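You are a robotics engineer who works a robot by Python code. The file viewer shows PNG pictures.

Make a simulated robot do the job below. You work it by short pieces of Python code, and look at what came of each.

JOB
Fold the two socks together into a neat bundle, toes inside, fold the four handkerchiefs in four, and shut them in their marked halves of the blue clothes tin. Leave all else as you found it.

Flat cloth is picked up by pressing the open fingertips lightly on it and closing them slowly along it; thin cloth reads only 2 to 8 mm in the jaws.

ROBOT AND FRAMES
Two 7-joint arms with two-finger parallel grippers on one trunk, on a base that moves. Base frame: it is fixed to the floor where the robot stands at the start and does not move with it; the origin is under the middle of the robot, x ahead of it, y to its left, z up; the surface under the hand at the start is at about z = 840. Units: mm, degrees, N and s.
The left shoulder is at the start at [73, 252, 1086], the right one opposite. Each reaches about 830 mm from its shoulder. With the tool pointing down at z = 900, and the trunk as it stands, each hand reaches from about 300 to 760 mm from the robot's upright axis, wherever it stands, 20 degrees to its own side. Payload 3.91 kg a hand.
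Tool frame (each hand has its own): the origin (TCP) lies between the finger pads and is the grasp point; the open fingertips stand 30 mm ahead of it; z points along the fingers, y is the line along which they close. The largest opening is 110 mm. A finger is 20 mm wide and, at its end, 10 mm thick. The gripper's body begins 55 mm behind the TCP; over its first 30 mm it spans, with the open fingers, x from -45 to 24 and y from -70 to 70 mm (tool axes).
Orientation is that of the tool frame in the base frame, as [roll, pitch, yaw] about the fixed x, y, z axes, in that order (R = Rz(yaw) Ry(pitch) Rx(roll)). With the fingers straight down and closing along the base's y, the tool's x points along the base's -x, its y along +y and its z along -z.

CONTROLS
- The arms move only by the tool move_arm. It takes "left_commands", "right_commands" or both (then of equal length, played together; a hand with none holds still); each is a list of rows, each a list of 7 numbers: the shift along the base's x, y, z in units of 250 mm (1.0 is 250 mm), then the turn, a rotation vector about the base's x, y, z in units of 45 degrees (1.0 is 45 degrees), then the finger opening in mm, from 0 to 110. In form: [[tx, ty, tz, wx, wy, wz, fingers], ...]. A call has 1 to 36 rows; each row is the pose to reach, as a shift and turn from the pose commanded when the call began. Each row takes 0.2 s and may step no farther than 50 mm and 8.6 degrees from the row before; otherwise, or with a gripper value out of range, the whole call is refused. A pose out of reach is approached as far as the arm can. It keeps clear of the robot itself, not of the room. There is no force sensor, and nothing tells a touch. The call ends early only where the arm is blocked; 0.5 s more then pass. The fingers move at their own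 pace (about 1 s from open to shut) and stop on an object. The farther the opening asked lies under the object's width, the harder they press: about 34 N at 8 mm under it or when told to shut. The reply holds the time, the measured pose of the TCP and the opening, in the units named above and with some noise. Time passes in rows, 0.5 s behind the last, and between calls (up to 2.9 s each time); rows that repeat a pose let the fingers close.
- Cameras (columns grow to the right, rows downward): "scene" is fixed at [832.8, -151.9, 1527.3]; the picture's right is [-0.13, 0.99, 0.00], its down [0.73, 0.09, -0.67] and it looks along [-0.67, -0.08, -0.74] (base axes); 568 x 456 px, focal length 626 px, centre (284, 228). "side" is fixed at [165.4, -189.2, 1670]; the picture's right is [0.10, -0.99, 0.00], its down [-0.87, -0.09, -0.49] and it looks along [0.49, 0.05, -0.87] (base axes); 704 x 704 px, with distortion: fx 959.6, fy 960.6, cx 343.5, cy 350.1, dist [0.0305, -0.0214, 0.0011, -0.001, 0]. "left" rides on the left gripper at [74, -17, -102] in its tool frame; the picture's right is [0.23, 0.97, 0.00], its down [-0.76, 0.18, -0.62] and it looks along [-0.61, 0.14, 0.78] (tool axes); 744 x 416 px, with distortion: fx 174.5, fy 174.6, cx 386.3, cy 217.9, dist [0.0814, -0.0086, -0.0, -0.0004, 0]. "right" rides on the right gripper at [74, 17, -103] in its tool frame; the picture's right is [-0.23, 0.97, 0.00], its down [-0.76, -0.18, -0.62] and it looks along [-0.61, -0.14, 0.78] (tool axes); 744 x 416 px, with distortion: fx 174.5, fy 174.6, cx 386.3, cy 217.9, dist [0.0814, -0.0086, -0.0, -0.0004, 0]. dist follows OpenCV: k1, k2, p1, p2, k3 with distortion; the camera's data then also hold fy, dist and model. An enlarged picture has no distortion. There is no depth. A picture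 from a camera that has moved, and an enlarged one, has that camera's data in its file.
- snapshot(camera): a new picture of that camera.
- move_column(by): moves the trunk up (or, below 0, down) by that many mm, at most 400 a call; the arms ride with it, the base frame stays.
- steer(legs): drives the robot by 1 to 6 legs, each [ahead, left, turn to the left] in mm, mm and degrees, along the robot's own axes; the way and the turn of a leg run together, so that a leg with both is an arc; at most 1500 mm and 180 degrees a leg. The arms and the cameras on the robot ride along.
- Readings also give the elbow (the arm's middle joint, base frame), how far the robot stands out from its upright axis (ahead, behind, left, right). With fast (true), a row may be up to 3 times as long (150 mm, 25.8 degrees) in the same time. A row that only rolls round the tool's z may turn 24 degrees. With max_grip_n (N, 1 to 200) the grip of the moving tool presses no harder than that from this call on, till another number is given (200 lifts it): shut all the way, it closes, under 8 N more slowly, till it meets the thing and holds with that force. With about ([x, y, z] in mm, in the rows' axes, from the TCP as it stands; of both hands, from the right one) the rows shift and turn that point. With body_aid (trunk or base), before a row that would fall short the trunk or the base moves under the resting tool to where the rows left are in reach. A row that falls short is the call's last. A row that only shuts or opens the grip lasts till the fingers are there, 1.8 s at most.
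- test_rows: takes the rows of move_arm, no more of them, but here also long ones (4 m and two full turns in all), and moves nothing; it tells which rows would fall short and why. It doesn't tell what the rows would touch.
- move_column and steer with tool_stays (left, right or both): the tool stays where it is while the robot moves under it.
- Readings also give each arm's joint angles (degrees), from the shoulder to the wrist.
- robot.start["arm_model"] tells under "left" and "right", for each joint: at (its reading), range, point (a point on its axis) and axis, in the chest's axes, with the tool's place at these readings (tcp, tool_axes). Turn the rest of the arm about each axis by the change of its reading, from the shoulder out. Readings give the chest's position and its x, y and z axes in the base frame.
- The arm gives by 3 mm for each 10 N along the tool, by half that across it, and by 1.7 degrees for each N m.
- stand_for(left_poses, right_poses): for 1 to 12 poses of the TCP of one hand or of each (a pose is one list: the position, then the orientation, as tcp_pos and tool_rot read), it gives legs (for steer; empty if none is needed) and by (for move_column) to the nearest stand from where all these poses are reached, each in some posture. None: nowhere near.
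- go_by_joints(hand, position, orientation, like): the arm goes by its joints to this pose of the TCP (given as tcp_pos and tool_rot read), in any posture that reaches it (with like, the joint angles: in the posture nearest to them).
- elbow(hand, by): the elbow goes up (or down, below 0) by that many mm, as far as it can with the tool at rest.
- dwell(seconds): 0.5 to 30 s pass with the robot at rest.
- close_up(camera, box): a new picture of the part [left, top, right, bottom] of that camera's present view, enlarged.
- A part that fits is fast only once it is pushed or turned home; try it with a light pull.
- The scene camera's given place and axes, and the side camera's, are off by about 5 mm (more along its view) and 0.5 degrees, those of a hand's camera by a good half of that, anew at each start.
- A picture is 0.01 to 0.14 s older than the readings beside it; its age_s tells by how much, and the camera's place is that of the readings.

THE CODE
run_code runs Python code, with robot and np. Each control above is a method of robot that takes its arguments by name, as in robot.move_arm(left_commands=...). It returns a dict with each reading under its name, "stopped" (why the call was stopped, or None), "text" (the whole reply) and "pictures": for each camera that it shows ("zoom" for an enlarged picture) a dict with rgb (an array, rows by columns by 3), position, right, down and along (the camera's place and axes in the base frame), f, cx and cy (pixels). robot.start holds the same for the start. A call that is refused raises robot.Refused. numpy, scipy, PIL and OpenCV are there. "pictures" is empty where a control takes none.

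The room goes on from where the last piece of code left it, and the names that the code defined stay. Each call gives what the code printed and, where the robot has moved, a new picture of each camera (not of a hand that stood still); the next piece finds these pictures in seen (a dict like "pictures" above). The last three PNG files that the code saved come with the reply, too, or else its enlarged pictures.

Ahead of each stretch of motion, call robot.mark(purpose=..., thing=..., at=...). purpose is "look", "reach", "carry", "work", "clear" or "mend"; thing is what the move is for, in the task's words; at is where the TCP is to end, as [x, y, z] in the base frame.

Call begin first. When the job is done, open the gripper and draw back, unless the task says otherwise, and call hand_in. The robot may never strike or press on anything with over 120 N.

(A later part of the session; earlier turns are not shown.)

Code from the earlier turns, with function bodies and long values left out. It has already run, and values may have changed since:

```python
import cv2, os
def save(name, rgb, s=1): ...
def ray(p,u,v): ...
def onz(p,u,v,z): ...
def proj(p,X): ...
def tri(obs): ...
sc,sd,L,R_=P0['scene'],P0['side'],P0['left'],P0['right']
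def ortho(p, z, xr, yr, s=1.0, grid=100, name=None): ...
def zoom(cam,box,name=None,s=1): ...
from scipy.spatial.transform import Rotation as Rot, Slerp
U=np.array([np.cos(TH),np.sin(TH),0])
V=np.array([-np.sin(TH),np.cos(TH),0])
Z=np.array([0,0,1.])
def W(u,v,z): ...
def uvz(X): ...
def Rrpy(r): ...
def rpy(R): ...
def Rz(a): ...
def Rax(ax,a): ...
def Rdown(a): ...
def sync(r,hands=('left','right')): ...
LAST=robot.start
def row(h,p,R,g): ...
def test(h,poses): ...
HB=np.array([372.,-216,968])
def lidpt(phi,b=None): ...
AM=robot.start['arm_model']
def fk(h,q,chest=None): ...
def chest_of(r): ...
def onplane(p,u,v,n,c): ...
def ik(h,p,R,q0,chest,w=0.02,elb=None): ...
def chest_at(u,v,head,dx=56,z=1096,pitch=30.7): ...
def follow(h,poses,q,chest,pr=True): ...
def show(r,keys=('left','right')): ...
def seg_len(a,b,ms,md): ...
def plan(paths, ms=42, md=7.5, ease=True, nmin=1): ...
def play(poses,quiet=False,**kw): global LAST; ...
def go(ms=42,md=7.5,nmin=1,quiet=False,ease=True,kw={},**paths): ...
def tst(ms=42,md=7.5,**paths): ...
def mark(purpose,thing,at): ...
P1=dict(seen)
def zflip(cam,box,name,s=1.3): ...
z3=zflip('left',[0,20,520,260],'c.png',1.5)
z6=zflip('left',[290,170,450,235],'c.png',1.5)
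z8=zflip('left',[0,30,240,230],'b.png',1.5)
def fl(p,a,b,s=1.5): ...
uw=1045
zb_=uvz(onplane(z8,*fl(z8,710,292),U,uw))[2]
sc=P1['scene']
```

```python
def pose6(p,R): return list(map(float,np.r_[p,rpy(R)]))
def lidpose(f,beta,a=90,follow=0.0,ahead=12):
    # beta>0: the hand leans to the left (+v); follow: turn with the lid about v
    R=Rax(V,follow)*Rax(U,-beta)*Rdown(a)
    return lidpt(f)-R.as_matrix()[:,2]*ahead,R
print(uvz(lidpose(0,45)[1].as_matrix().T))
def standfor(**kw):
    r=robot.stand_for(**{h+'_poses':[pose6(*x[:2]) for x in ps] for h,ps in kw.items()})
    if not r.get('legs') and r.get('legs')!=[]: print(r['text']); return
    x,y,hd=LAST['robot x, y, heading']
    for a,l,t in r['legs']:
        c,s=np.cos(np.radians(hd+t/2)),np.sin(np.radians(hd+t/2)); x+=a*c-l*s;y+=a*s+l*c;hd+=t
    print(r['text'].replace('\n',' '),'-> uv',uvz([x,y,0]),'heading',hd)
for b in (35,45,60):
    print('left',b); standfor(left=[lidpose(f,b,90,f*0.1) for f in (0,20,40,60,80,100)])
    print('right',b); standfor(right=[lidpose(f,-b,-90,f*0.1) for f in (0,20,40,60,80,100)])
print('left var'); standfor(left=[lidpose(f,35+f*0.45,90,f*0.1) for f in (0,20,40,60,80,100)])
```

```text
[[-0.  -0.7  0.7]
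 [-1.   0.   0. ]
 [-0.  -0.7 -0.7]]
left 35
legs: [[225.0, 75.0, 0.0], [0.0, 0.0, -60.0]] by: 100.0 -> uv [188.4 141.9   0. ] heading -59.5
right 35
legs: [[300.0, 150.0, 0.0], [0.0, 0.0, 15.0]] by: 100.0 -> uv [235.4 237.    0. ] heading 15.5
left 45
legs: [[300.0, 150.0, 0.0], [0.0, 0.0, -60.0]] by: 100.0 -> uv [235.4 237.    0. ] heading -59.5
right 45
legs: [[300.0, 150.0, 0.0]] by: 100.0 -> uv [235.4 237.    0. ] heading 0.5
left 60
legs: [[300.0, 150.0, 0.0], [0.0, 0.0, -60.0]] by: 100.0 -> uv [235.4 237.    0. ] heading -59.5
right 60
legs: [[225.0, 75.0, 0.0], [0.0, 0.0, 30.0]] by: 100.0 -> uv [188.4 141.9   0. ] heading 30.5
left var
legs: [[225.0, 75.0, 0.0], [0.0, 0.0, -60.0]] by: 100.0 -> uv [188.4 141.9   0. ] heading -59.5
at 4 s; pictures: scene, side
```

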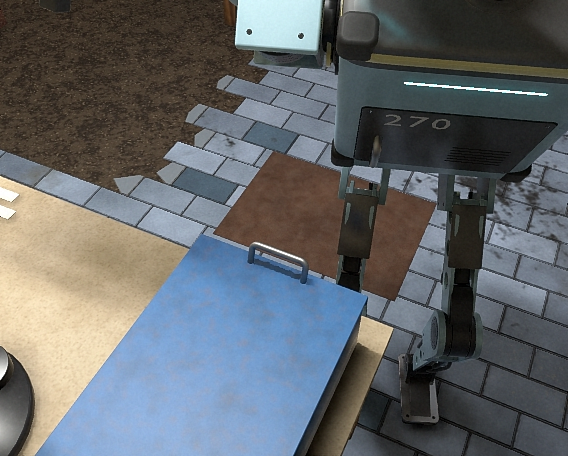

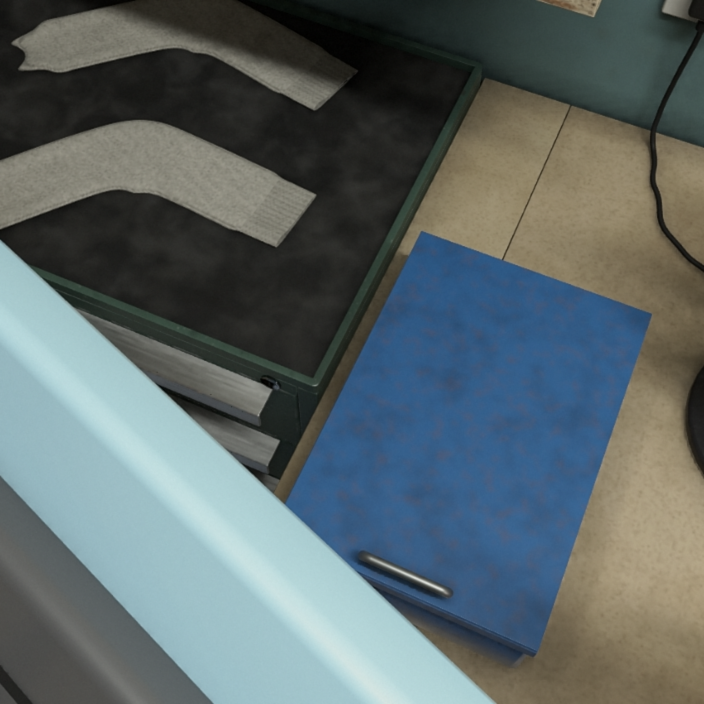

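```python
mark('reach','lid handle of the blue tin',HB)
r=robot.move_column(by=110); LAST=r; sync(r); show(r); print(r['chest axes'])
```

```text
t 5.8 stopped None base [-0.9, -1.0, 0.5] chest [24.2, -0.2, 1209.8] travel [-460.0, 54.0] out [660.0, 280.0, 490.0, 640.0]
left uvz [ 533.8  365.4 1257.5] cmd [ 533.8  365.4 1257.5] rot [-179.6, 64.9, -179.6] g 110.0 elb [ 190.  493. 1165.] q [ 98.  32. -51. 106.  31. -89.  51.]
right uvz [ 378.8 -507.4 1308.5] cmd [ 378.8 -507.4 1308.5] rot [-179.6, 54.9, 75.2] g 110.0 elb [  96. -494. 1403.] q [  54.  134.  -18.  124.   81. -112.  108.]
[[0.9451, 0.0001, -0.3268], [-0.0001, 1.0, 0.0001], [0.3268, 0.0, 0.9451]]
at 6 s; pictures: scene, right, left, side
```

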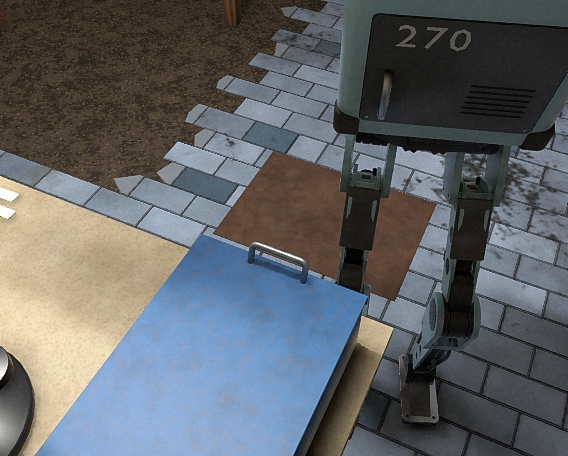

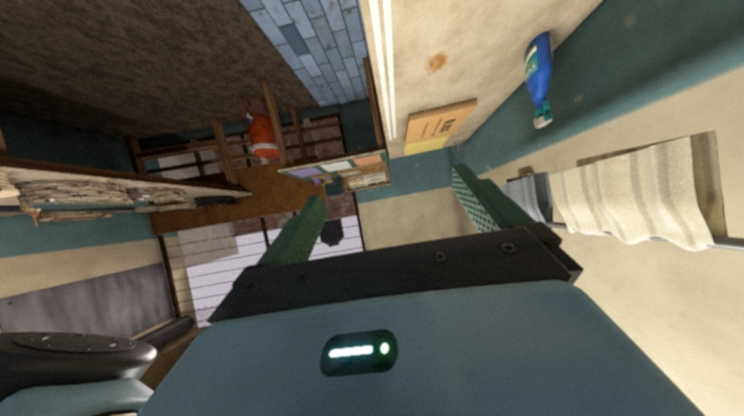

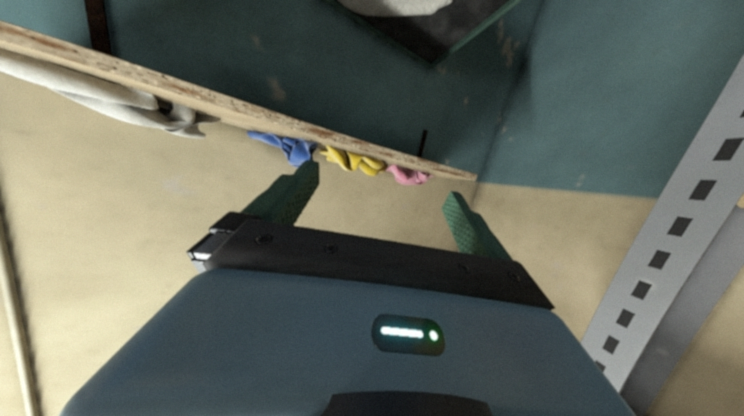

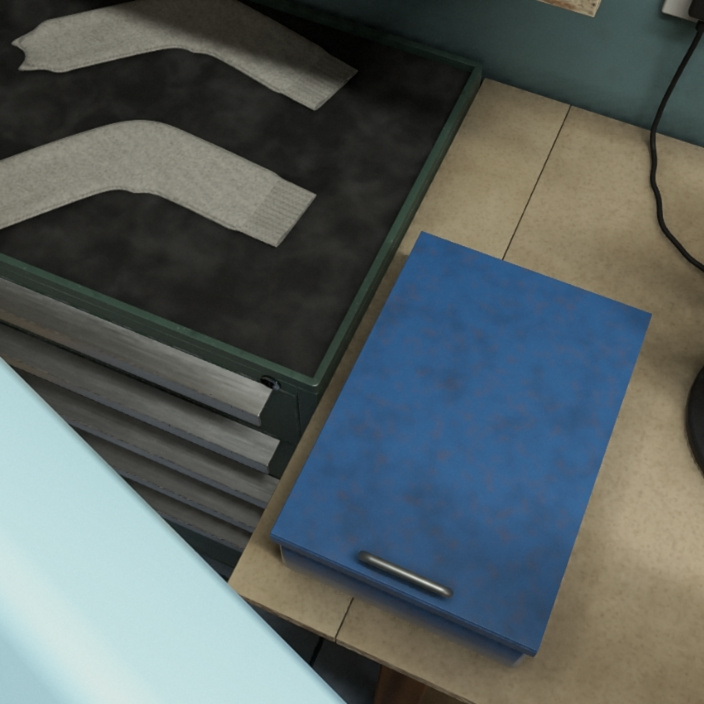

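```python
P2=dict(seen)
y1=zflip('left',[230,110,490,200],'a.png',1.5)
y2=zflip('left',[0,10,250,150],'b.png',1.5)
y3=zflip('right',[490,120,744,270],'c.png',1.5)
```

```text
at 6 s; pictures: a.png, b.png, c.png
```

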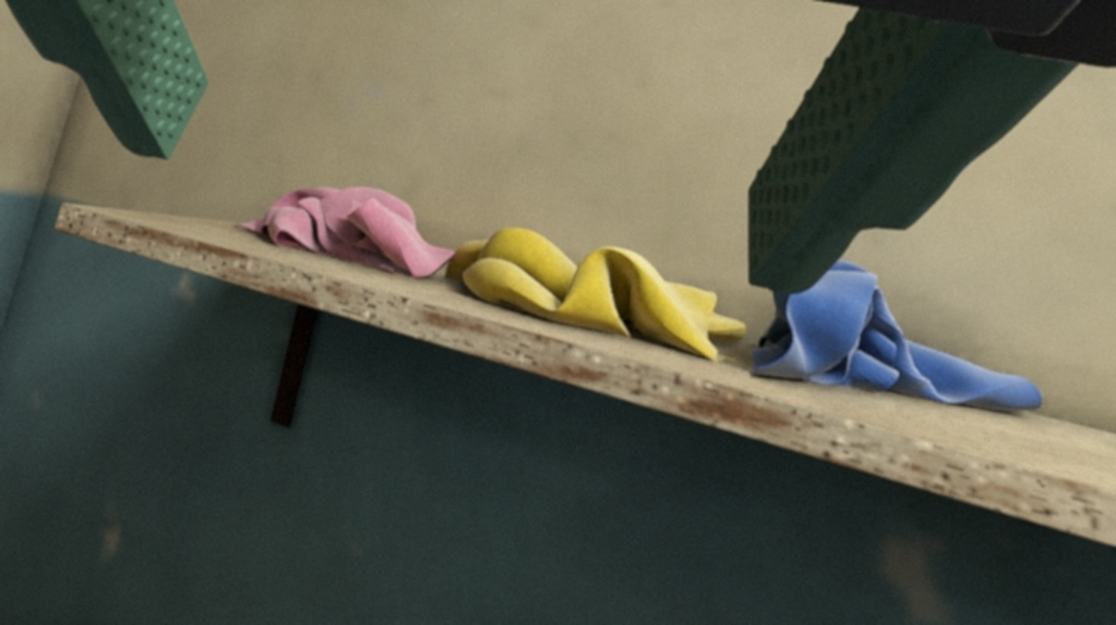

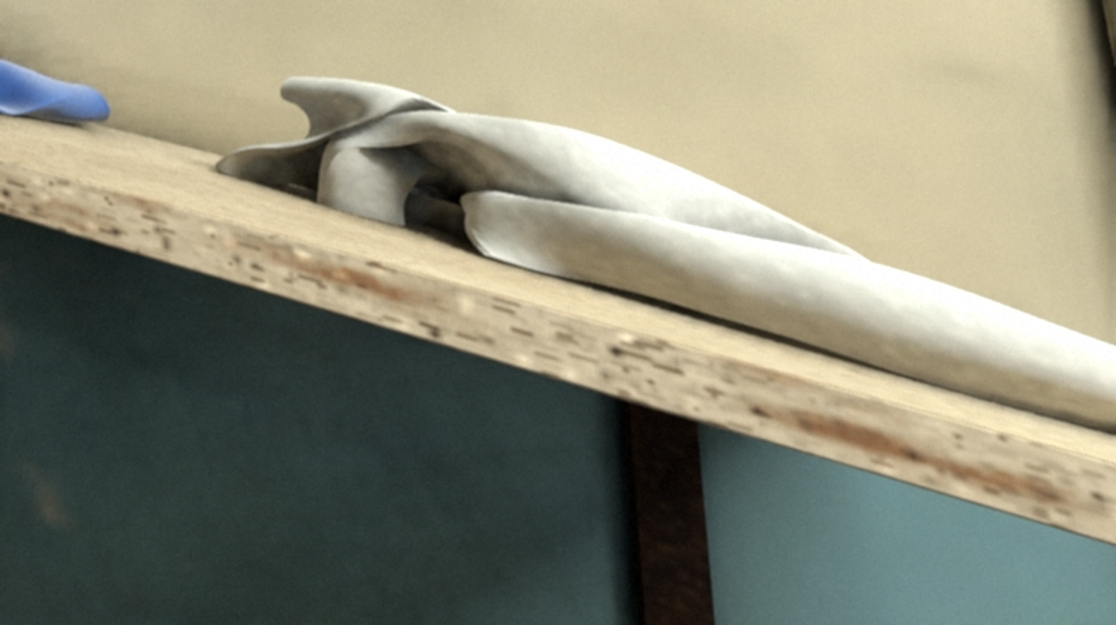

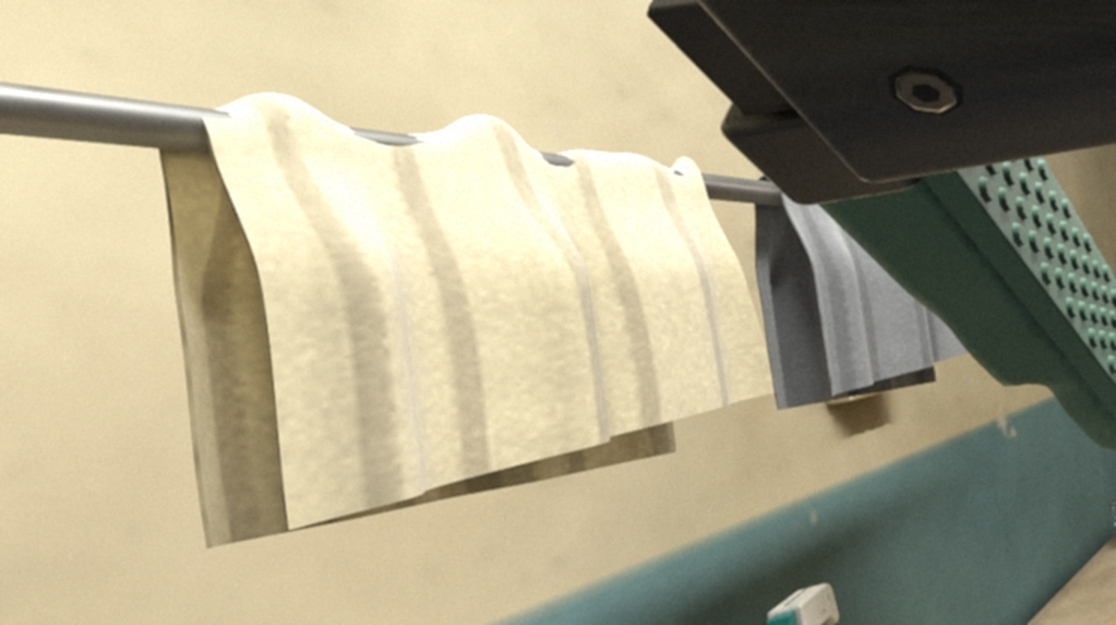

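```python
def line_plane(p,a,b):
    o,d1=ray(p,*a);_,d2=ray(p,*b);n=np.cross(d1,d2);n/=np.linalg.norm(n);return n,n@o
n1,c1=line_plane(z3,fl(z3,200,182),fl(z3,1100,325))
for p,a,b in [(y2,0,213),(y2,1116,545),(y1,1116,546),(y1,57,230)]:
    print(uvz(onplane(p,*fl(p,a,b),n1,c1)))
print('spot',tri([(z8,*fl(z8,860,255)),(y2,*fl(y2,900,455))]), uvz(tri([(z8,*fl(z8,860,255)),(y2,*fl(y2,900,455))])[0]))
print('spot2',uvz(tri([(z6,*fl(z6,675,388)),(y1,*fl(y1,565,371))])[0]),uvz(tri([(z6,*fl(z6,895,415)),(y1,*fl(y1,740,412))])[0]))
CH_HI=dict(dx=25,z=1210,pitch=19.1)
q_r=LAST['right_joint angles']; q_l=LAST['left_joint angles']
for st in [(215,200,0),(225,170,-5)]:
    ch=chest_at(*st,**CH_HI); print(st,'right')
    pre=[(W(430,-330,1280),Rax(U,0)*Rdown(-90)),(W(425,-230,1150),Rax(U,30)*Rdown(-90))]
    follow('right',pre+[lidpose(f,-45,-90,f*0.1) for f in (0,20,40,60,80,100,105)],q_r,ch)
for st in [(200,150,-55),(215,190,-50)]:
    ch=chest_at(*st,**CH_HI); print(st,'left')
    pre=[(W(600,100,1200),Rax(U,-45)*Rax(V,-30)*Rdown(45)),(W(450,0,1100),Rax(U,-40)*Rdown(90))]
    follow('left',pre+[lidpose(f,40,90,f*0.1) for f in (0,20,40,60,80,100,105)],q_l,ch)
```

```text
[ 830.1  254.7 1166.2]
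[ 824.7   17.9 1167.9]
[ 830.3  198.2 1166.8]
[ 847.9  806.4 1162.7]
spot (array([ 791.8, -202.6, 1175.3]), [1.1, 1.1]) [ 815.5   54.8 1175.3]
spot2 [ 826.5  414.5 1171.6] [ 825.5  339.5 1175. ]
(215, 200, 0) right
[ 430. -330. 1280.] err 15.2 2.1 q [  89.  146.  -41.  110.  122. -114.   87.] elb [ 170. -293. 1316.]
[ 425. -230. 1150.] err 0.0 0.0 q [ 120.  146.  -67.  129.  134. -113.  106.] elb [ 156. -305. 1165.]
[420.9 -97.5 976.5] err 9.5 3.2 q [ 101.  146. -115.  143.  123.  -63.   84.] elb [ 154. -305. 1228.]
[ 450.2  -97.5 1081.4] err 13.6 3.7 q [108. 143. -89. 143. 138. -81. 104.] elb [ 168. -315. 1207.]
[ 513.8  -97.5 1170.1] err 0.0 0.0 q [105. 128. -66. 136. 148. -83. 122.] elb [ 247. -347. 1228.]
[ 603.8  -97.5 1231.8] err 0.0 0.0 q [103. 107. -55. 117. 145. -90. 134.] elb [ 371. -357. 1229.]
[ 709.5  -97.5 1259. ] err 0.0 0.0 q [ 107.   85.  -54.   94.  136. -101.  138.] elb [ 489. -322. 1219.]
[ 818.2  -97.5 1248.6] err 0.0 0.0 q [ 112.   67.  -58.   64.  124. -110.  129.] elb [ 575. -258. 1228.]
[ 844.3  -97.5 1240.1] err 0.0 0.0 q [ 114.   62.  -60.   55.  121. -112.  124.] elb [ 593. -236. 1233.]
(225, 170, -5) right
[ 430. -330. 1280.] err 0.0 0.0 q [  85.  143.  -35.  116.  128. -114.   94.] elb [ 156. -325. 1328.]
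[ 425. -230. 1150.] err 0.0 0.0 q [101. 146. -64. 135. 140. -96. 100.] elb [ 123. -327. 1251.]
[420.9 -97.5 976.5] err 22.9 7.9 q [ 130.  146. -125.  143.  113.  -82.  100.] elb [ 140. -321. 1094.]
[ 450.2  -97.5 1081.4] err 29.2 8.1 q [ 149.  134. -109.  143.  131.  -97.  129.] elb [ 233. -354. 1062.]
[ 513.8  -97.5 1170.1] err 0.0 0.0 q [154. 114. -99. 140. 138. -90. 147.] elb [ 328. -390. 1125.]
[ 603.8  -97.5 1231.8] err 0.0 0.0 q [ 153.   94. -100.  120.  140.  -89.  145.] elb [ 408. -389. 1202.]
[ 709.5  -97.5 1259. ] err 0.0 0.0 q [ 148.   78. -103.   96.  141.  -91.  135.] elb [ 478. -357. 1261.]
[ 818.2  -97.5 1248.6] err 0.0 0.0 q [ 138.   60. -104.   66.  144.  -96.  121.] elb [ 553. -294. 1289.]
[ 844.3  -97.5 1240.1] err 0.0 0.0 q [ 135.   55. -104.   56.  144.  -98.  117.] elb [ 574. -271. 1291.]
(200, 150, -55) left
[ 600.  100. 1200.] err 30.4 10.6 q [  93.   45.  -30.  143.   78. -114.  171.] elb [ 716.  357. 1159.]
[ 450.    0. 1100.] err 65.7 15.7 q [  38.   -6.  -25.  143.   35. -114.  171.] elb [464. 205. 902.]
[420.9 -81.3 977.2] err 0.0 0.0 q [  24.  -11.  -44.  136.    2. -107.  171.] elb [373. 230. 884.]
[ 450.3  -81.3 1082.1] err 16.2 9.6 q [  34.  -18.  -36.  140.    8. -114.  171.] elb [399. 168. 909.]
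[ 513.8  -81.3 1170.8] err 32.1 19.0 q [  52.  -15.  -20.  135.   27. -114.  171.] elb [483. 130. 950.]
[ 603.9  -81.3 1232.5] err 32.8 18.8 q [  74.   -1.  -10.  114.   52. -114.  171.] elb [ 610.  141. 1037.]
[ 709.6  -81.3 1259.7] err 16.1 8.3 q [  90.   10.  -13.   89.   63. -114.  171.] elb [ 674.  174. 1125.]
[ 818.3  -81.3 1249.2] err 0.0 0.0 q [  98.   14.  -14.   65.   61. -111.  162.] elb [ 689.  188. 1170.]
[ 844.4  -81.3 1240.8] err 0.0 0.0 q [ 100.   14.  -14.   57.   60. -108.  157.] elb [ 691.  190. 1182.]
(215, 190, -50) left
[ 600.  100. 1200.] err 16.8 5.0 q [  92.   32.  -39.  143.   62. -114.  171.] elb [ 713.  364. 1141.]
[ 450.    0. 1100.] err 30.4 12.1 q [  34.  -17.  -41.  143.   10. -114.  171.] elb [412. 230. 907.]
[420.9 -81.3 977.2] err 0.0 0.0 q [  27.  -17.  -49.  125.    0. -103.  171.] elb [373. 247. 898.]
[ 450.3  -81.3 1082.1] err 12.1 6.6 q [  41.  -22.  -41.  128.   10. -114.  171.] elb [421. 191. 931.]
[ 513.8  -81.3 1170.8] err 24.0 14.1 q [  57.  -22.  -26.  122.   24. -114.  171.] elb [489. 155. 980.]
[ 603.9  -81.3 1232.5] err 25.0 13.4 q [  77.  -14.  -15.  104.   41. -114.  171.] elb [ 583.  154. 1058.]
[ 709.6  -81.3 1259.7] err 7.6 3.4 q [  93.   -4.  -13.   80.   52. -114.  171.] elb [ 646.  182. 1141.]
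[ 818.3  -81.3 1249.2] err 0.0 0.0 q [ 103.    0.  -12.   52.   52. -106.  157.] elb [ 667.  202. 1197.]
[ 844.4  -81.3 1240.8] err 0.0 0.0 q [ 107.    1.  -12.   41.   51. -102.  151.] elb [ 669.  205. 1218.]
at 6 s; pictures: none, as the robot has not moved
```

```python
def _rot(ax,a):
    K=np.array([[0,-ax[2],ax[1]],[ax[2],0,-ax[0]],[-ax[1],ax[0],0]]); return np.eye(3)+np.sin(a)*K+(1-np.cos(a))*K@K
MM={h:dict(p=np.array(AM[h]['point']),ax=np.array(AM[h]['axis'])/np.linalg.norm(AM[h]['axis'],axis=1)[:,None],at=np.array(AM[h]['at']),tcp=np.array(AM[h]['tcp']),T=Rot.from_matrix(np.array(AM[h]['tool_axes']).T).as_matrix(),lo=np.array(AM[h]['range'])[:,0],hi=np.array(AM[h]['range'])[:,1]) for h in AM}
def fkj(h,q):
    m=MM[h];Rm=np.eye(3);t=np.zeros(3);pts=np.zeros((7,3));axs=np.zeros((7,3))
    d=np.radians(q-m['at'])
    for i in range(7):
        p=m['p'][i];pts[i]=Rm@p+t;axs[i]=Rm@m['ax'][i];Ri=_rot(m['ax'][i],d[i]);t=Rm@(p-Ri@p)+t;Rm=Rm@Ri
    return Rm@m['tcp']+t,Rm@m['T'],pts,axs
def ik2(h,p,R,q,chest,it=25,k=0.15):
    c,C=chest;m=MM[h];pt=C.T@(p-c);Rt=C.T@R.as_matrix();q=np.array(q,float)
    for n in range(it):
        P,A,pts,axs=fkj(h,q);E=Rt@A.T
        w=Rot.from_matrix(E).as_rotvec()
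        e=np.r_[pt-P,w*200];J=np.vstack([np.cross(axs,P-pts).T,axs.T*200])
        mg=np.minimum(q-m['lo'],m['hi']-q); Wi=np.diag(np.clip(mg/15,0.05,1))
        Jp=Wi@J.T@np.linalg.inv(J@Wi@J.T+100*np.eye(6))
        g=(np.clip(25-(q-m['lo']),0,None)**2-np.clip(25-(m['hi']-q),0,None)**2)/25*k*(n<it-4)
        dq=np.degrees(Jp@e)+(np.eye(7)-Jp@J)@g
        s=np.abs(dq).max(); dq*=min(1,12/max(s,1e-9)); q=np.clip(q+dq,m['lo'],m['hi'])
    P,A,pts,axs=fkj(h,q)
    err=np.linalg.norm(pt-P)+3*np.degrees(Rot.from_matrix(Rt@A.T).magnitude())
    mg=np.minimum(q-m['lo'],m['hi']-q)
    # rough body clearance (chest frame)
    S=np.vstack([pts[3]+(pts[5]-pts[3])*f for f in (0,.5,1)]+[pts[5]+(P-pts[5])*f for f in (.5,1)]+[P+A@np.array([74,0,-102])])
    d=np.linalg.norm(np.maximum(np.abs(S-[0,0,-30])-[130,165,370],0),axis=1).min()
    return q,err,mg.min(),d,pts@C.T+c
import itertools,time
t0=time.time();res=[]
for h,a,bs,sts in [('right',-90,(-45,-30,-15),itertools.product((150,200),(150,220,290),(-10,10,30))),('left',-90,(20,35),itertools.product((170,215),(100,170,240),(-40,-60,-80))),('left',90,(35,50),itertools.product((170,215),(100,170,240),(-40,-60,-80)))]:
    for st in sts:
        ch=chest_at(*st,**CH_HI)
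        for b in bs:
            best=None
            for q0 in ([60,90,-30,110,110,-80,60],[60,90,-30,110,110,-80,-60]):
                q=np.array(q0,float);mm=99;dd=999;ee=0
                for i,f in enumerate((0,25,50,75,103)):
                    q,e,mg,d,pts=ik2(h,*lidpose(f,b,a,f*0.1),q,ch,it=40 if i==0 else 16);mm=min(mm,mg);dd=min(dd,d);ee=max(ee,e)
                sc_=mm-ee-max(0,70-dd)*0.5
                if best is None or sc_>best[0]: best=(round(sc_,1),h,a,b,st,round(mm,1),round(ee,1),round(dd),q.round(0))
            res.append(best)
res.sort(key=lambda x:-x[0]);print(time.time()-t0)
for x in res[:22]: print(x)
```

```text
12.847913265228271
(np.float64(18.5), 'left', -90, 35, (215, 240, -60), np.float64(18.5), np.float64(0.0), 143, array([113.,  18., -46.,  46.,  82., -95., -18.]))
(np.float64(11.5), 'left', -90, 35, (170, 170, -60), np.float64(11.5), np.float64(0.0), 131, array([111.,  27., -44.,  48.,  84., -99., -23.]))
(np.float64(11.4), 'left', -90, 20, (215, 170, -60), np.float64(11.4), np.float64(0.0), 121, array([ 121.,   25.,  -67.,   47.,   97., -104.,  -18.]))
(np.float64(11.0), 'left', -90, 20, (215, 240, -80), np.float64(11.0), np.float64(0.0), 152, array([ 121.,   49.,  -67.,   64.,   97., -104.,   -6.]))
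(np.float64(10.7), 'left', -90, 35, (215, 170, -60), np.float64(10.7), np.float64(0.0), 99, array([107.,  30., -43.,  65.,  86., -98., -11.]))
(np.float64(10.3), 'left', -90, 35, (215, 100, -40), np.float64(10.3), np.float64(0.0), 78, array([114.,   7., -47.,  41.,  87., -98., -28.]))
(np.float64(10.0), 'left', -90, 20, (170, 240, -80), np.float64(10.0), np.float64(0.0), 172, array([ 123.,   45.,  -69.,   49.,   95., -105.,  -18.]))
(np.float64(9.1), 'left', -90, 35, (170, 240, -80), np.float64(9.1), np.float64(0.0), 141, array([ 105.,   51.,  -39.,   66.,   85., -100.,  -12.]))
(np.float64(8.7), 'left', -90, 35, (215, 240, -80), np.float64(8.7), np.float64(0.0), 121, array([103.,  54., -41.,  78.,  89., -98.,  -2.]))
(np.float64(7.5), 'left', -90, 20, (170, 170, -60), np.float64(8.8), np.float64(1.3), 153, array([ 127.,   11.,  -69.,   11.,   91., -105.,  -40.]))
(np.float64(6.1), 'left', -90, 20, (170, 100, -60), np.float64(6.1), np.float64(0.0), 109, array([ 123.,   34.,  -70.,   48.,  100., -106.,  -25.]))
(np.float64(5.6), 'left', -90, 35, (170, 240, -60), np.float64(8.7), np.float64(3.2), 175, array([123.,   8., -48.,  11.,  80., -92., -39.]))
(np.float64(5.2), 'left', -90, 20, (215, 100, -60), np.float64(5.2), np.float64(0.0), 77, array([ 120.,   38.,  -67.,   65.,  102., -104.,  -13.]))
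(np.float64(4.1), 'left', -90, 20, (215, 170, -80), np.float64(4.1), np.float64(0.0), 94, array([ 120.,   61.,  -66.,   78.,  102., -105.,   -3.]))
(np.float64(3.6), 'left', -90, 20, (170, 170, -80), np.float64(3.6), np.float64(0.0), 114, array([ 123.,   59.,  -69.,   65.,  100., -106.,  -13.]))
(np.float64(2.5), 'right', -90, -45, (200, 220, -10), np.float64(2.5), np.float64(0.0), 200, array([ -48.,  143.,   66.,   24.,  153., -111.,  101.]))
(np.float64(2.4), 'left', -90, 20, (215, 240, -60), np.float64(12.4), np.float64(10.0), 165, array([ 126.,    5.,  -64.,   14.,   88., -101.,  -32.]))
(np.float64(0.5), 'left', -90, 35, (215, 170, -40), np.float64(14.4), np.float64(13.9), 102, array([121.,  -7., -47.,  16.,  84., -91., -37.]))
(np.float64(0.3), 'right', -90, -45, (150, 220, 10), np.float64(0.3), np.float64(0.0), 243, array([ 144.,   66., -112.,   35.,  138., -113.,  106.]))
(np.float64(-4.1), 'left', -90, 20, (215, 100, -40), np.float64(7.8), np.float64(11.9), 86, array([ 127.,   -6.,  -66.,   10.,   94., -103.,  -43.]))
(np.float64(-10.4), 'right', -90, -15, (150, 290, 10), np.float64(0.0), np.float64(10.4), 258, array([ -29.,  133.,    3.,   16.,  160., -115.,   78.]))
(np.float64(-11.7), 'left', -90, 35, (170, 100, -40), np.float64(4.0), np.float64(15.7), 117, array([125.,  -3., -49.,   6.,  86., -95., -49.]))
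at 6 s; pictures: none, as the robot has not moved
```

```python
def base_of(r=None):
    x,y,h=(r or LAST)['robot x, y, heading']; return np.array([x,y,0.]),h
def to_now(p,R,st):
    # pose wanted at stand st=(u,v,heading) -> the same pose relative to the robot at its present stand
    b,h=base_of(); Rr=Rz(h-st[2]); return b+Rr.apply(np.asarray(p)-W(st[0],st[1],0)),Rr*R
def sim(h,poses,chest=None,q=None,step=1,k=0.05):
    chest=chest or chest_of(LAST); q=np.array(LAST[h+'_joint angles'] if q is None else q,float)
    for i,x in enumerate(poses):
        q,e,mg,d,pts=ik2(h,x[0],x[1],q,chest,it=10,k=k)
        if i%step==0 or i==len(poses)-1: print(uvz(x[0]).round(0),'e',round(e,1),'mg',round(mg),'body',round(d),'q',q.round(0),'elb',uvz(pts[3]).round(0),'wr',uvz(pts[5]).round(0))
    return q
S1=(215,215,-62); BETA=28
pg,Rg=lidpose(0,BETA,-90)
ppre=pg-Rg.as_matrix()[:,2]*110
pn,Rn=to_now(ppre,Rg,S1); print(pn,rpy(Rn))
tst(left=[(pn,Rn,45)])
q=sim('left',plan(dict(left=[(pn,Rn,45)]))['left'],step=3)
sim('left',[(ppre,Rg)]+[lidpose(f,BETA,-90,f*.1) for f in range(0,106,15)],chest_at(*S1,**CH_HI),q);
```

```text
[ 318.7  -33.8 1075.7] [180.   28.  134.3]
11 rows; every row is in reach
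[ 522.  349. 1248.] e 0.0 mg 24 body 218 q [ 97.  32. -51. 109.  33. -91.  51.] elb [ 190.  494. 1161.] wr [ 359.  302. 1334.]
[ 456.  260. 1193.] e 0.0 mg 15 body 162 q [  94.   30.  -52.  123.   44. -100.   52.] elb [ 196.  484. 1145.] wr [ 306.  247. 1310.]
[ 389.  170. 1138.] e 0.0 mg 11 body 118 q [  93.   24.  -58.  131.   54. -104.   58.] elb [ 220.  453. 1133.] wr [ 267.  187. 1282.]
[ 323.   81. 1084.] e 0.0 mg 11 body 83 q [  93.   13.  -67.  133.   62. -104.   63.] elb [ 251.  400. 1121.] wr [ 238.  120. 1249.]
[ 313.   67. 1076.] e 0.0 mg 11 body 78 q [  93.   12.  -69.  133.   63. -103.   64.] elb [ 255.  391. 1121.] wr [ 234.  109. 1243.]
[ 421.  -32. 1076.] e 0.0 mg 11 body 79 q [  94.   12.  -70.  133.   63. -102.   64.] elb [ 681.  172. 1124.] wr [ 421.   58. 1243.]
[421. -83. 979.] e 0.0 mg 22 body 144 q [ 85.  11. -81. 122.  48. -91.  57.] elb [ 665.  179. 1073.] wr [ 421.    6. 1146.]
[ 440.  -83. 1058.] e 0.0 mg 20 body 134 q [ 92.  11. -71. 122.  60. -95.  55.] elb [ 679.  173. 1115.] wr [ 444.    6. 1226.]
[ 478.  -83. 1131.] e 0.0 mg 17 body 140 q [ 98.  14. -62. 119.  71. -98.  50.] elb [ 696.  183. 1156.] wr [ 487.    6. 1298.]
[ 534.  -83. 1190.] e 0.0 mg 16 body 162 q [103.  19. -55. 111.  80. -99.  41.] elb [ 712.  204. 1188.] wr [ 547.    6. 1358.]
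[ 604.  -83. 1234.] e 0.0 mg 14 body 198 q [ 107.   23.  -51.  100.   85. -101.   29.] elb [ 724.  226. 1210.] wr [ 622.    6. 1401.]
[ 683.  -83. 1258.] e 0.0 mg 13 body 241 q [ 110.   26.  -50.   86.   87. -102.   15.] elb [ 730.  241. 1225.] wr [ 704.    6. 1424.]
[ 765.  -83. 1261.] e 0.0 mg 13 body 271 q [ 112.   26.  -50.   69.   87. -102.   -0.] elb [ 730.  243. 1238.] wr [ 791.    6. 1426.]
[ 845.  -83. 1242.] e 0.0 mg 15 body 255 q [ 115.   22.  -52.   45.   85. -100.  -19.] elb [ 719.  226. 1256.] wr [ 875.    6. 1407.]
at 6 s; pictures: scene, side
```

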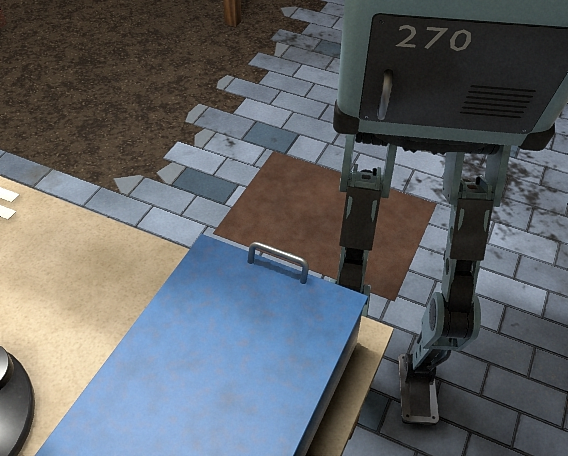

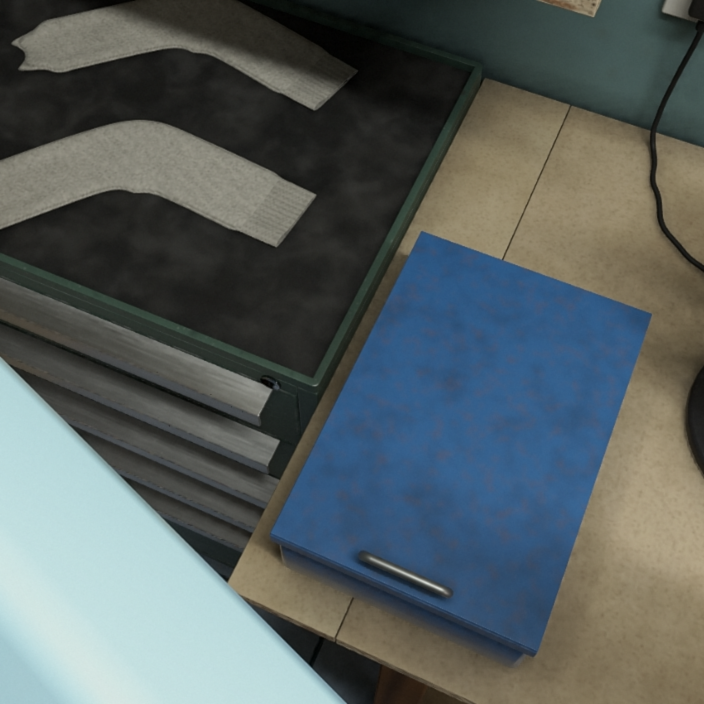

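```python
def drive(st,**kw):
    global LAST
    b,h=base_of(); th=(st[2]-h+180)%360-180
    d=Rz(-(h+th/2)).apply(W(st[0],st[1],0)-b)/np.sinc(np.radians(th)/2/np.pi)
    r=robot.steer(legs=[[float(d[0]),float(d[1]),float(th)]],**kw); LAST=r; sync(r)
    print('leg',d[:2],th,'now uv',uvz(base_of()[0])[:2],base_of()[1]); show(r); return r
mark('reach','lid handle of the blue tin',pg)
r=go(left=[(pn,Rn,50)])
if not r['stopped']: r=drive(S1)
```

```text
t 8.5 stopped None base [-1.0, -1.0, 0.5] chest [23.9, 0.0, 1209.7] travel [-460.0, 54.0] out [440.0, 280.0, 380.0, 640.0]
left uvz [ 312.    66.2 1078.2] cmd [ 313.4   67.4 1075.7] rot [179.8, 28.3, 134.1] g 50.2 elb [ 257.  402. 1157.] q [100.  14. -74. 133.  66. -97.  67.]
leg [171.9 271.2] -62.5 now uv [223.2 208.6] -62.4
t 11.7 stopped None base [277.2, 128.4, -62.4] chest [283.1, 115.1, 1209.8] travel [-459.0, 55.0] out [440.0, 280.0, 380.0, 640.0]
left uvz [ 419.   -31.9 1078.6] cmd [ 419.   -31.9 1078.6] rot [179.9, 28.3, 71.4] g 50.2 elb [ 693.  172. 1157.] q [100.  14. -74. 133.  66. -97.  67.]
right uvz [ -61.2 -353.9 1309.7] cmd [ -61.2 -353.9 1309.7] rot [180.0, 54.8, 12.3] g 110.0 elb [-178.  -96. 1403.] q [  54.  134.  -18.  124.   81. -112.  108.]
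at 12 s; pictures: scene, right, left, side
```

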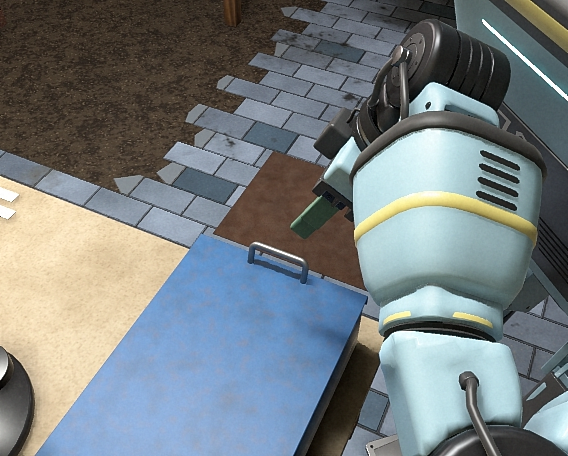

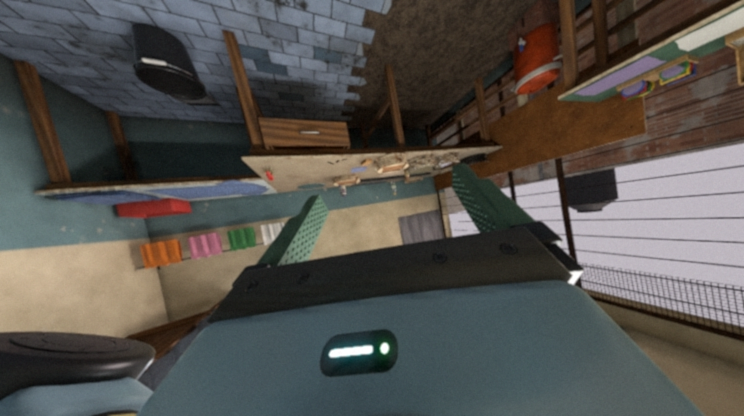

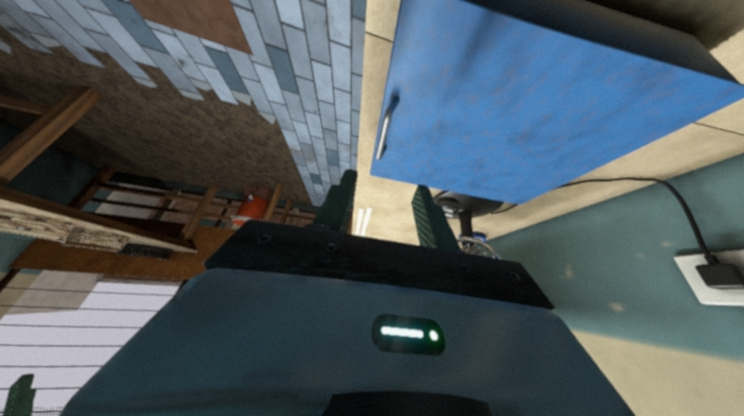

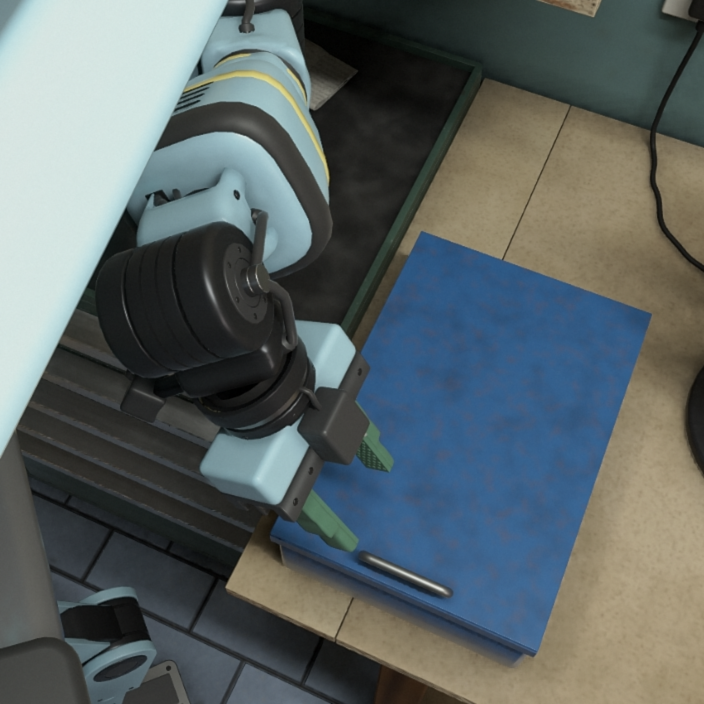

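```python
P3=dict(seen)
w1=zflip('right',[120,195,310,285],'a.png',1.5)
w2=zflip('right',[20,130,300,270],'b.png',1.5)
w3=zflip('right',[220,100,460,220],'c.png',1.5)
```

```text
at 12 s; pictures: a.png, b.png, c.png
```

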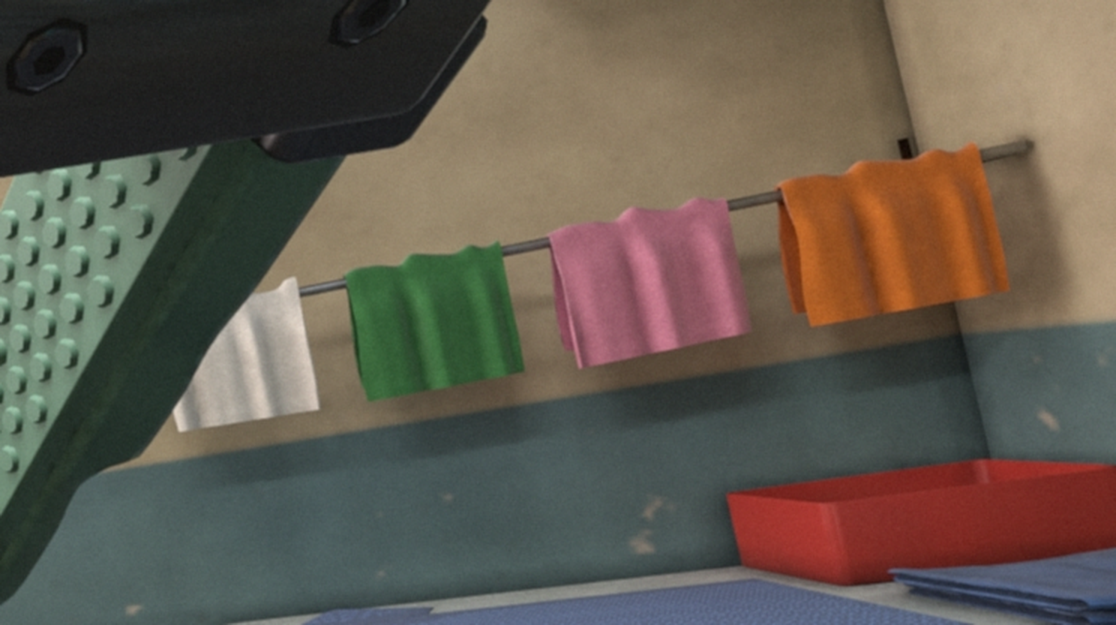

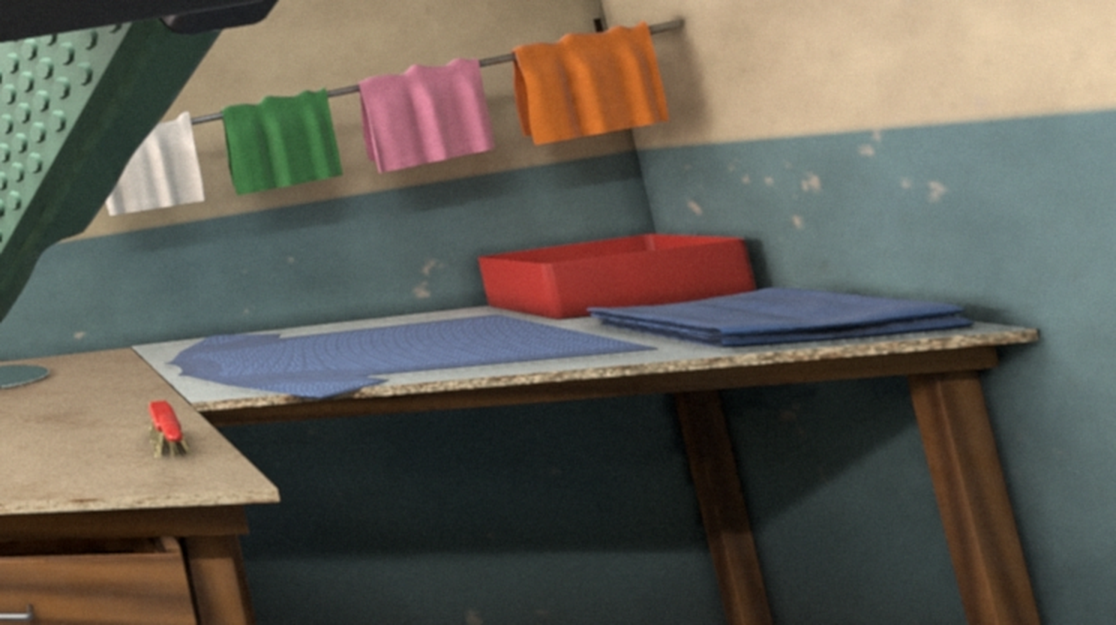

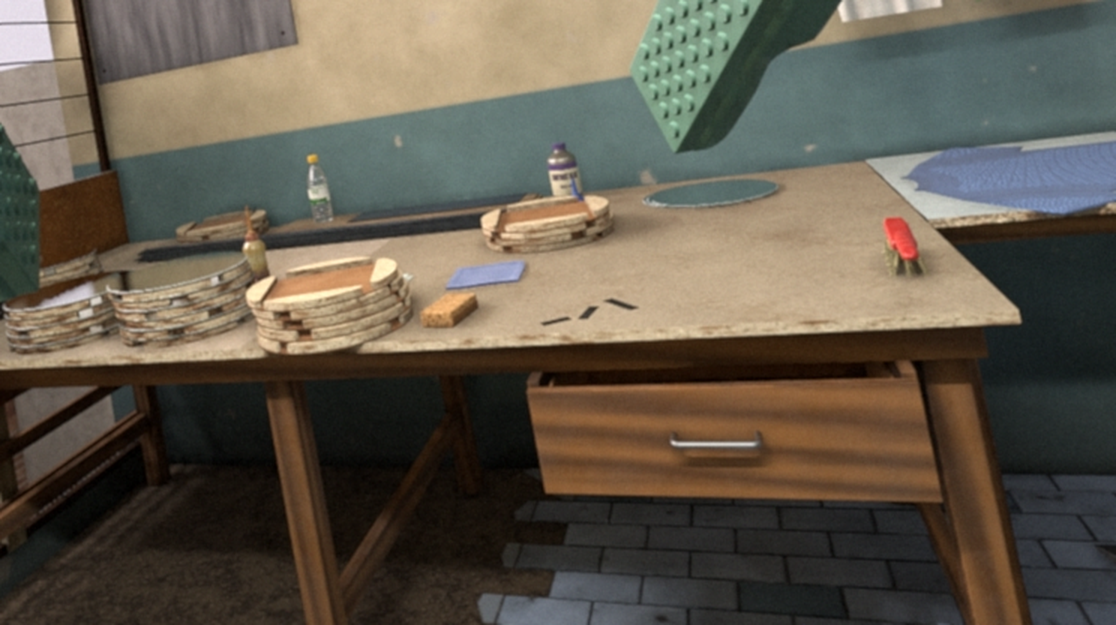

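```python
def tool_pts(h,pts,r=None):
    r=r or LAST; return np.array(r[h+'_tcp_pos'])+Rrpy(r[h+'_tool_rot']).apply(np.array(pts,float))
def tips(h,r=None):
    r=r or LAST; g=r[h+'_grip_width']/2
    return tool_pts(h,[[10,g,30],[-10,g,30],[10,-g,30],[-10,-g,30]],r)
def overlay(p,X,name,s=1.0,flip=False,col=(255,0,0),lines=None):
    im=np.ascontiguousarray(cv2.resize(p['rgb'],None,fx=s,fy=s,interpolation=cv2.INTER_CUBIC))
    if X is not None and len(X):
        for a,b in (proj(p,X)+.5)*s-.5:
            if abs(a)<1e4 and abs(b)<1e4: cv2.circle(im,(int(round(a)),int(round(b))),3,col,-1)
    for Ln in (lines or []):
        cv2.polylines(im,[((proj(p,Ln)+.5)*s-.5).round().astype(np.int32)],False,(0,255,0),1)
    save(name,im[::-1,::-1] if flip else im)
hb=np.array([HB+V*33,HB-V*33])
X=np.vstack([tips('left'),hb])
a1=zoom('side',[290,400,510,620]);overlay(a1,X,'a.png',1.2)
a2=zoom('scene',[235,180,345,300]);overlay(a2,X,'b.png',1.5)
a3=zoom('left',[320,70,460,210]);overlay(a3,X,'c.png',1.5)
```

```text
at 12 s; pictures: a.png, b.png, c.png
```

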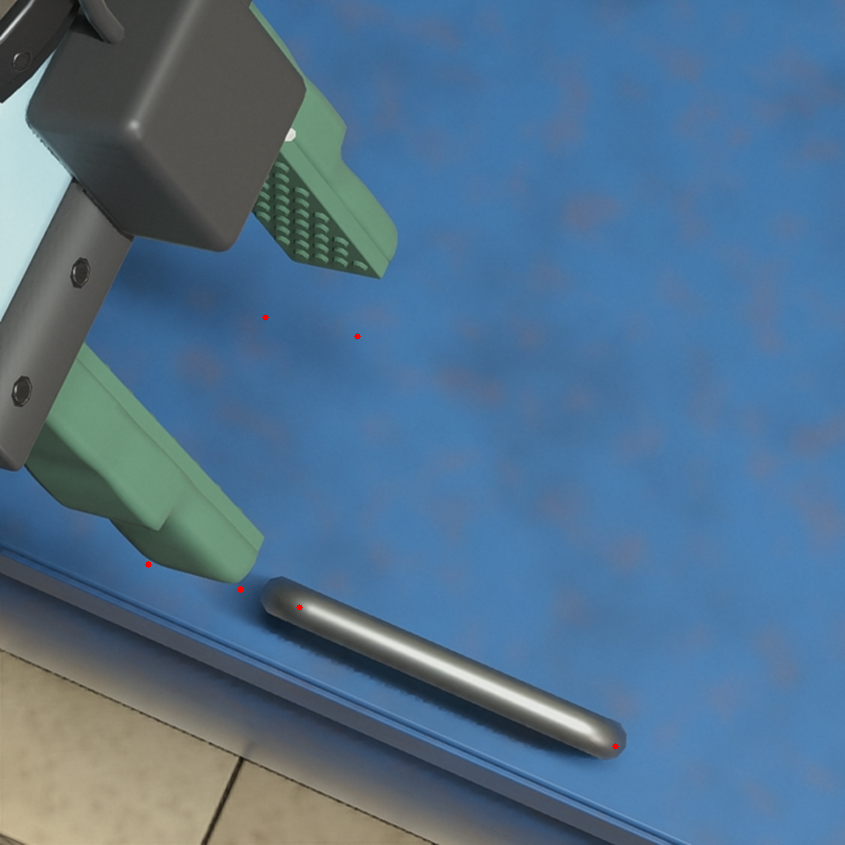

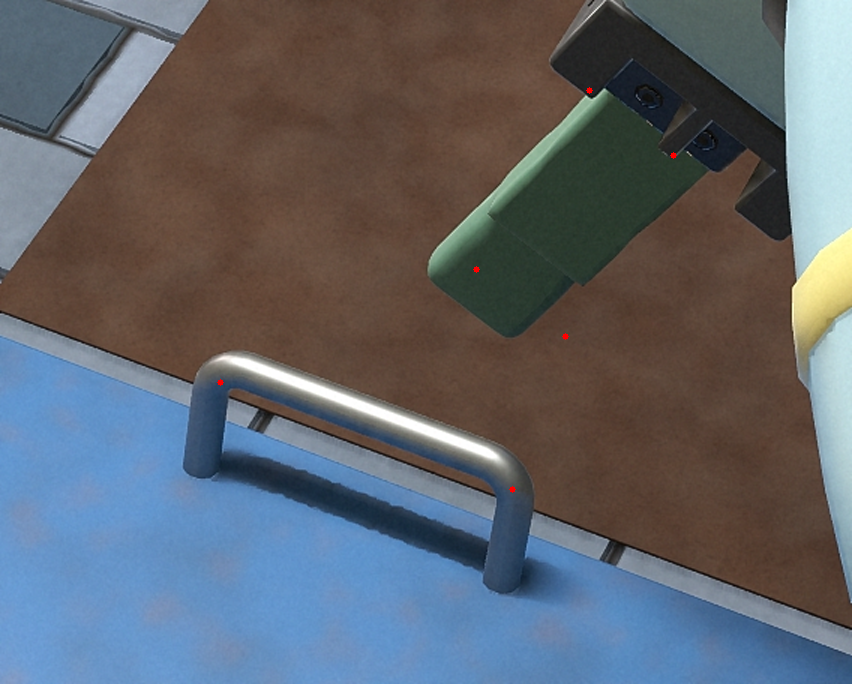

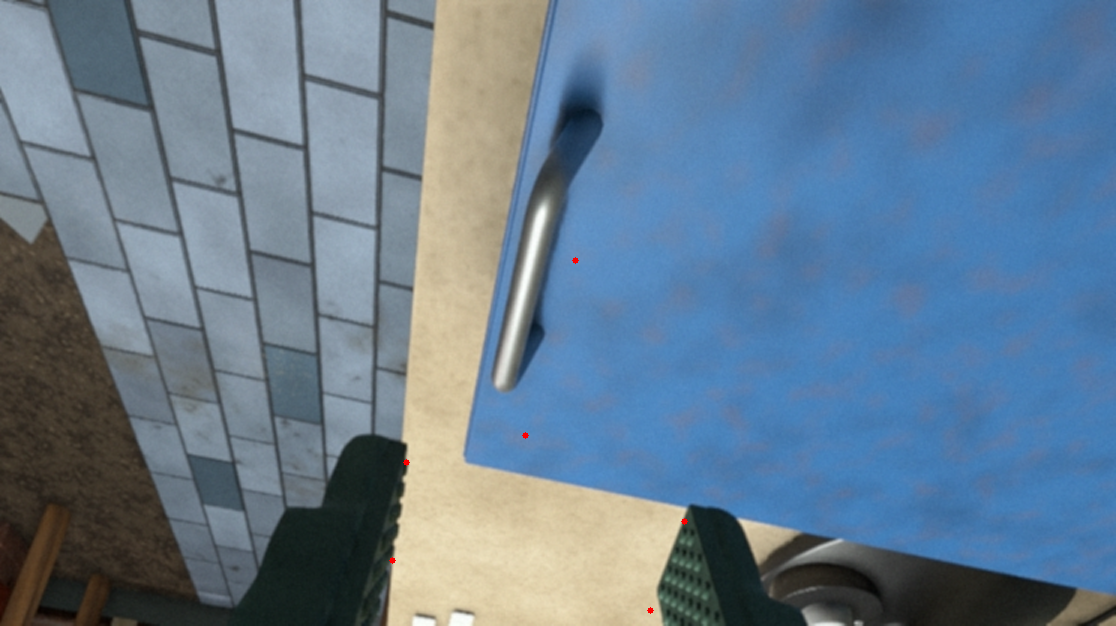

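```python
HB2=np.array([367.5,-210.5,960]); X=np.vstack([tips('left'),HB2+V*33,HB2-V*33,HB2+V*33-Z*28,HB2-V*33-Z*28])
overlay(a3,X,'a.png',1.5)
a4=zoom('right',[290,145,490,230]);overlay(a4,tips('right'),'b.png',1.5)
a5=zoom('left',[335,160,445,215]);overlay(a5,tips('left'),'c.png',1.5)
```

```text
at 12 s; pictures: a.png, b.png, c.png
```

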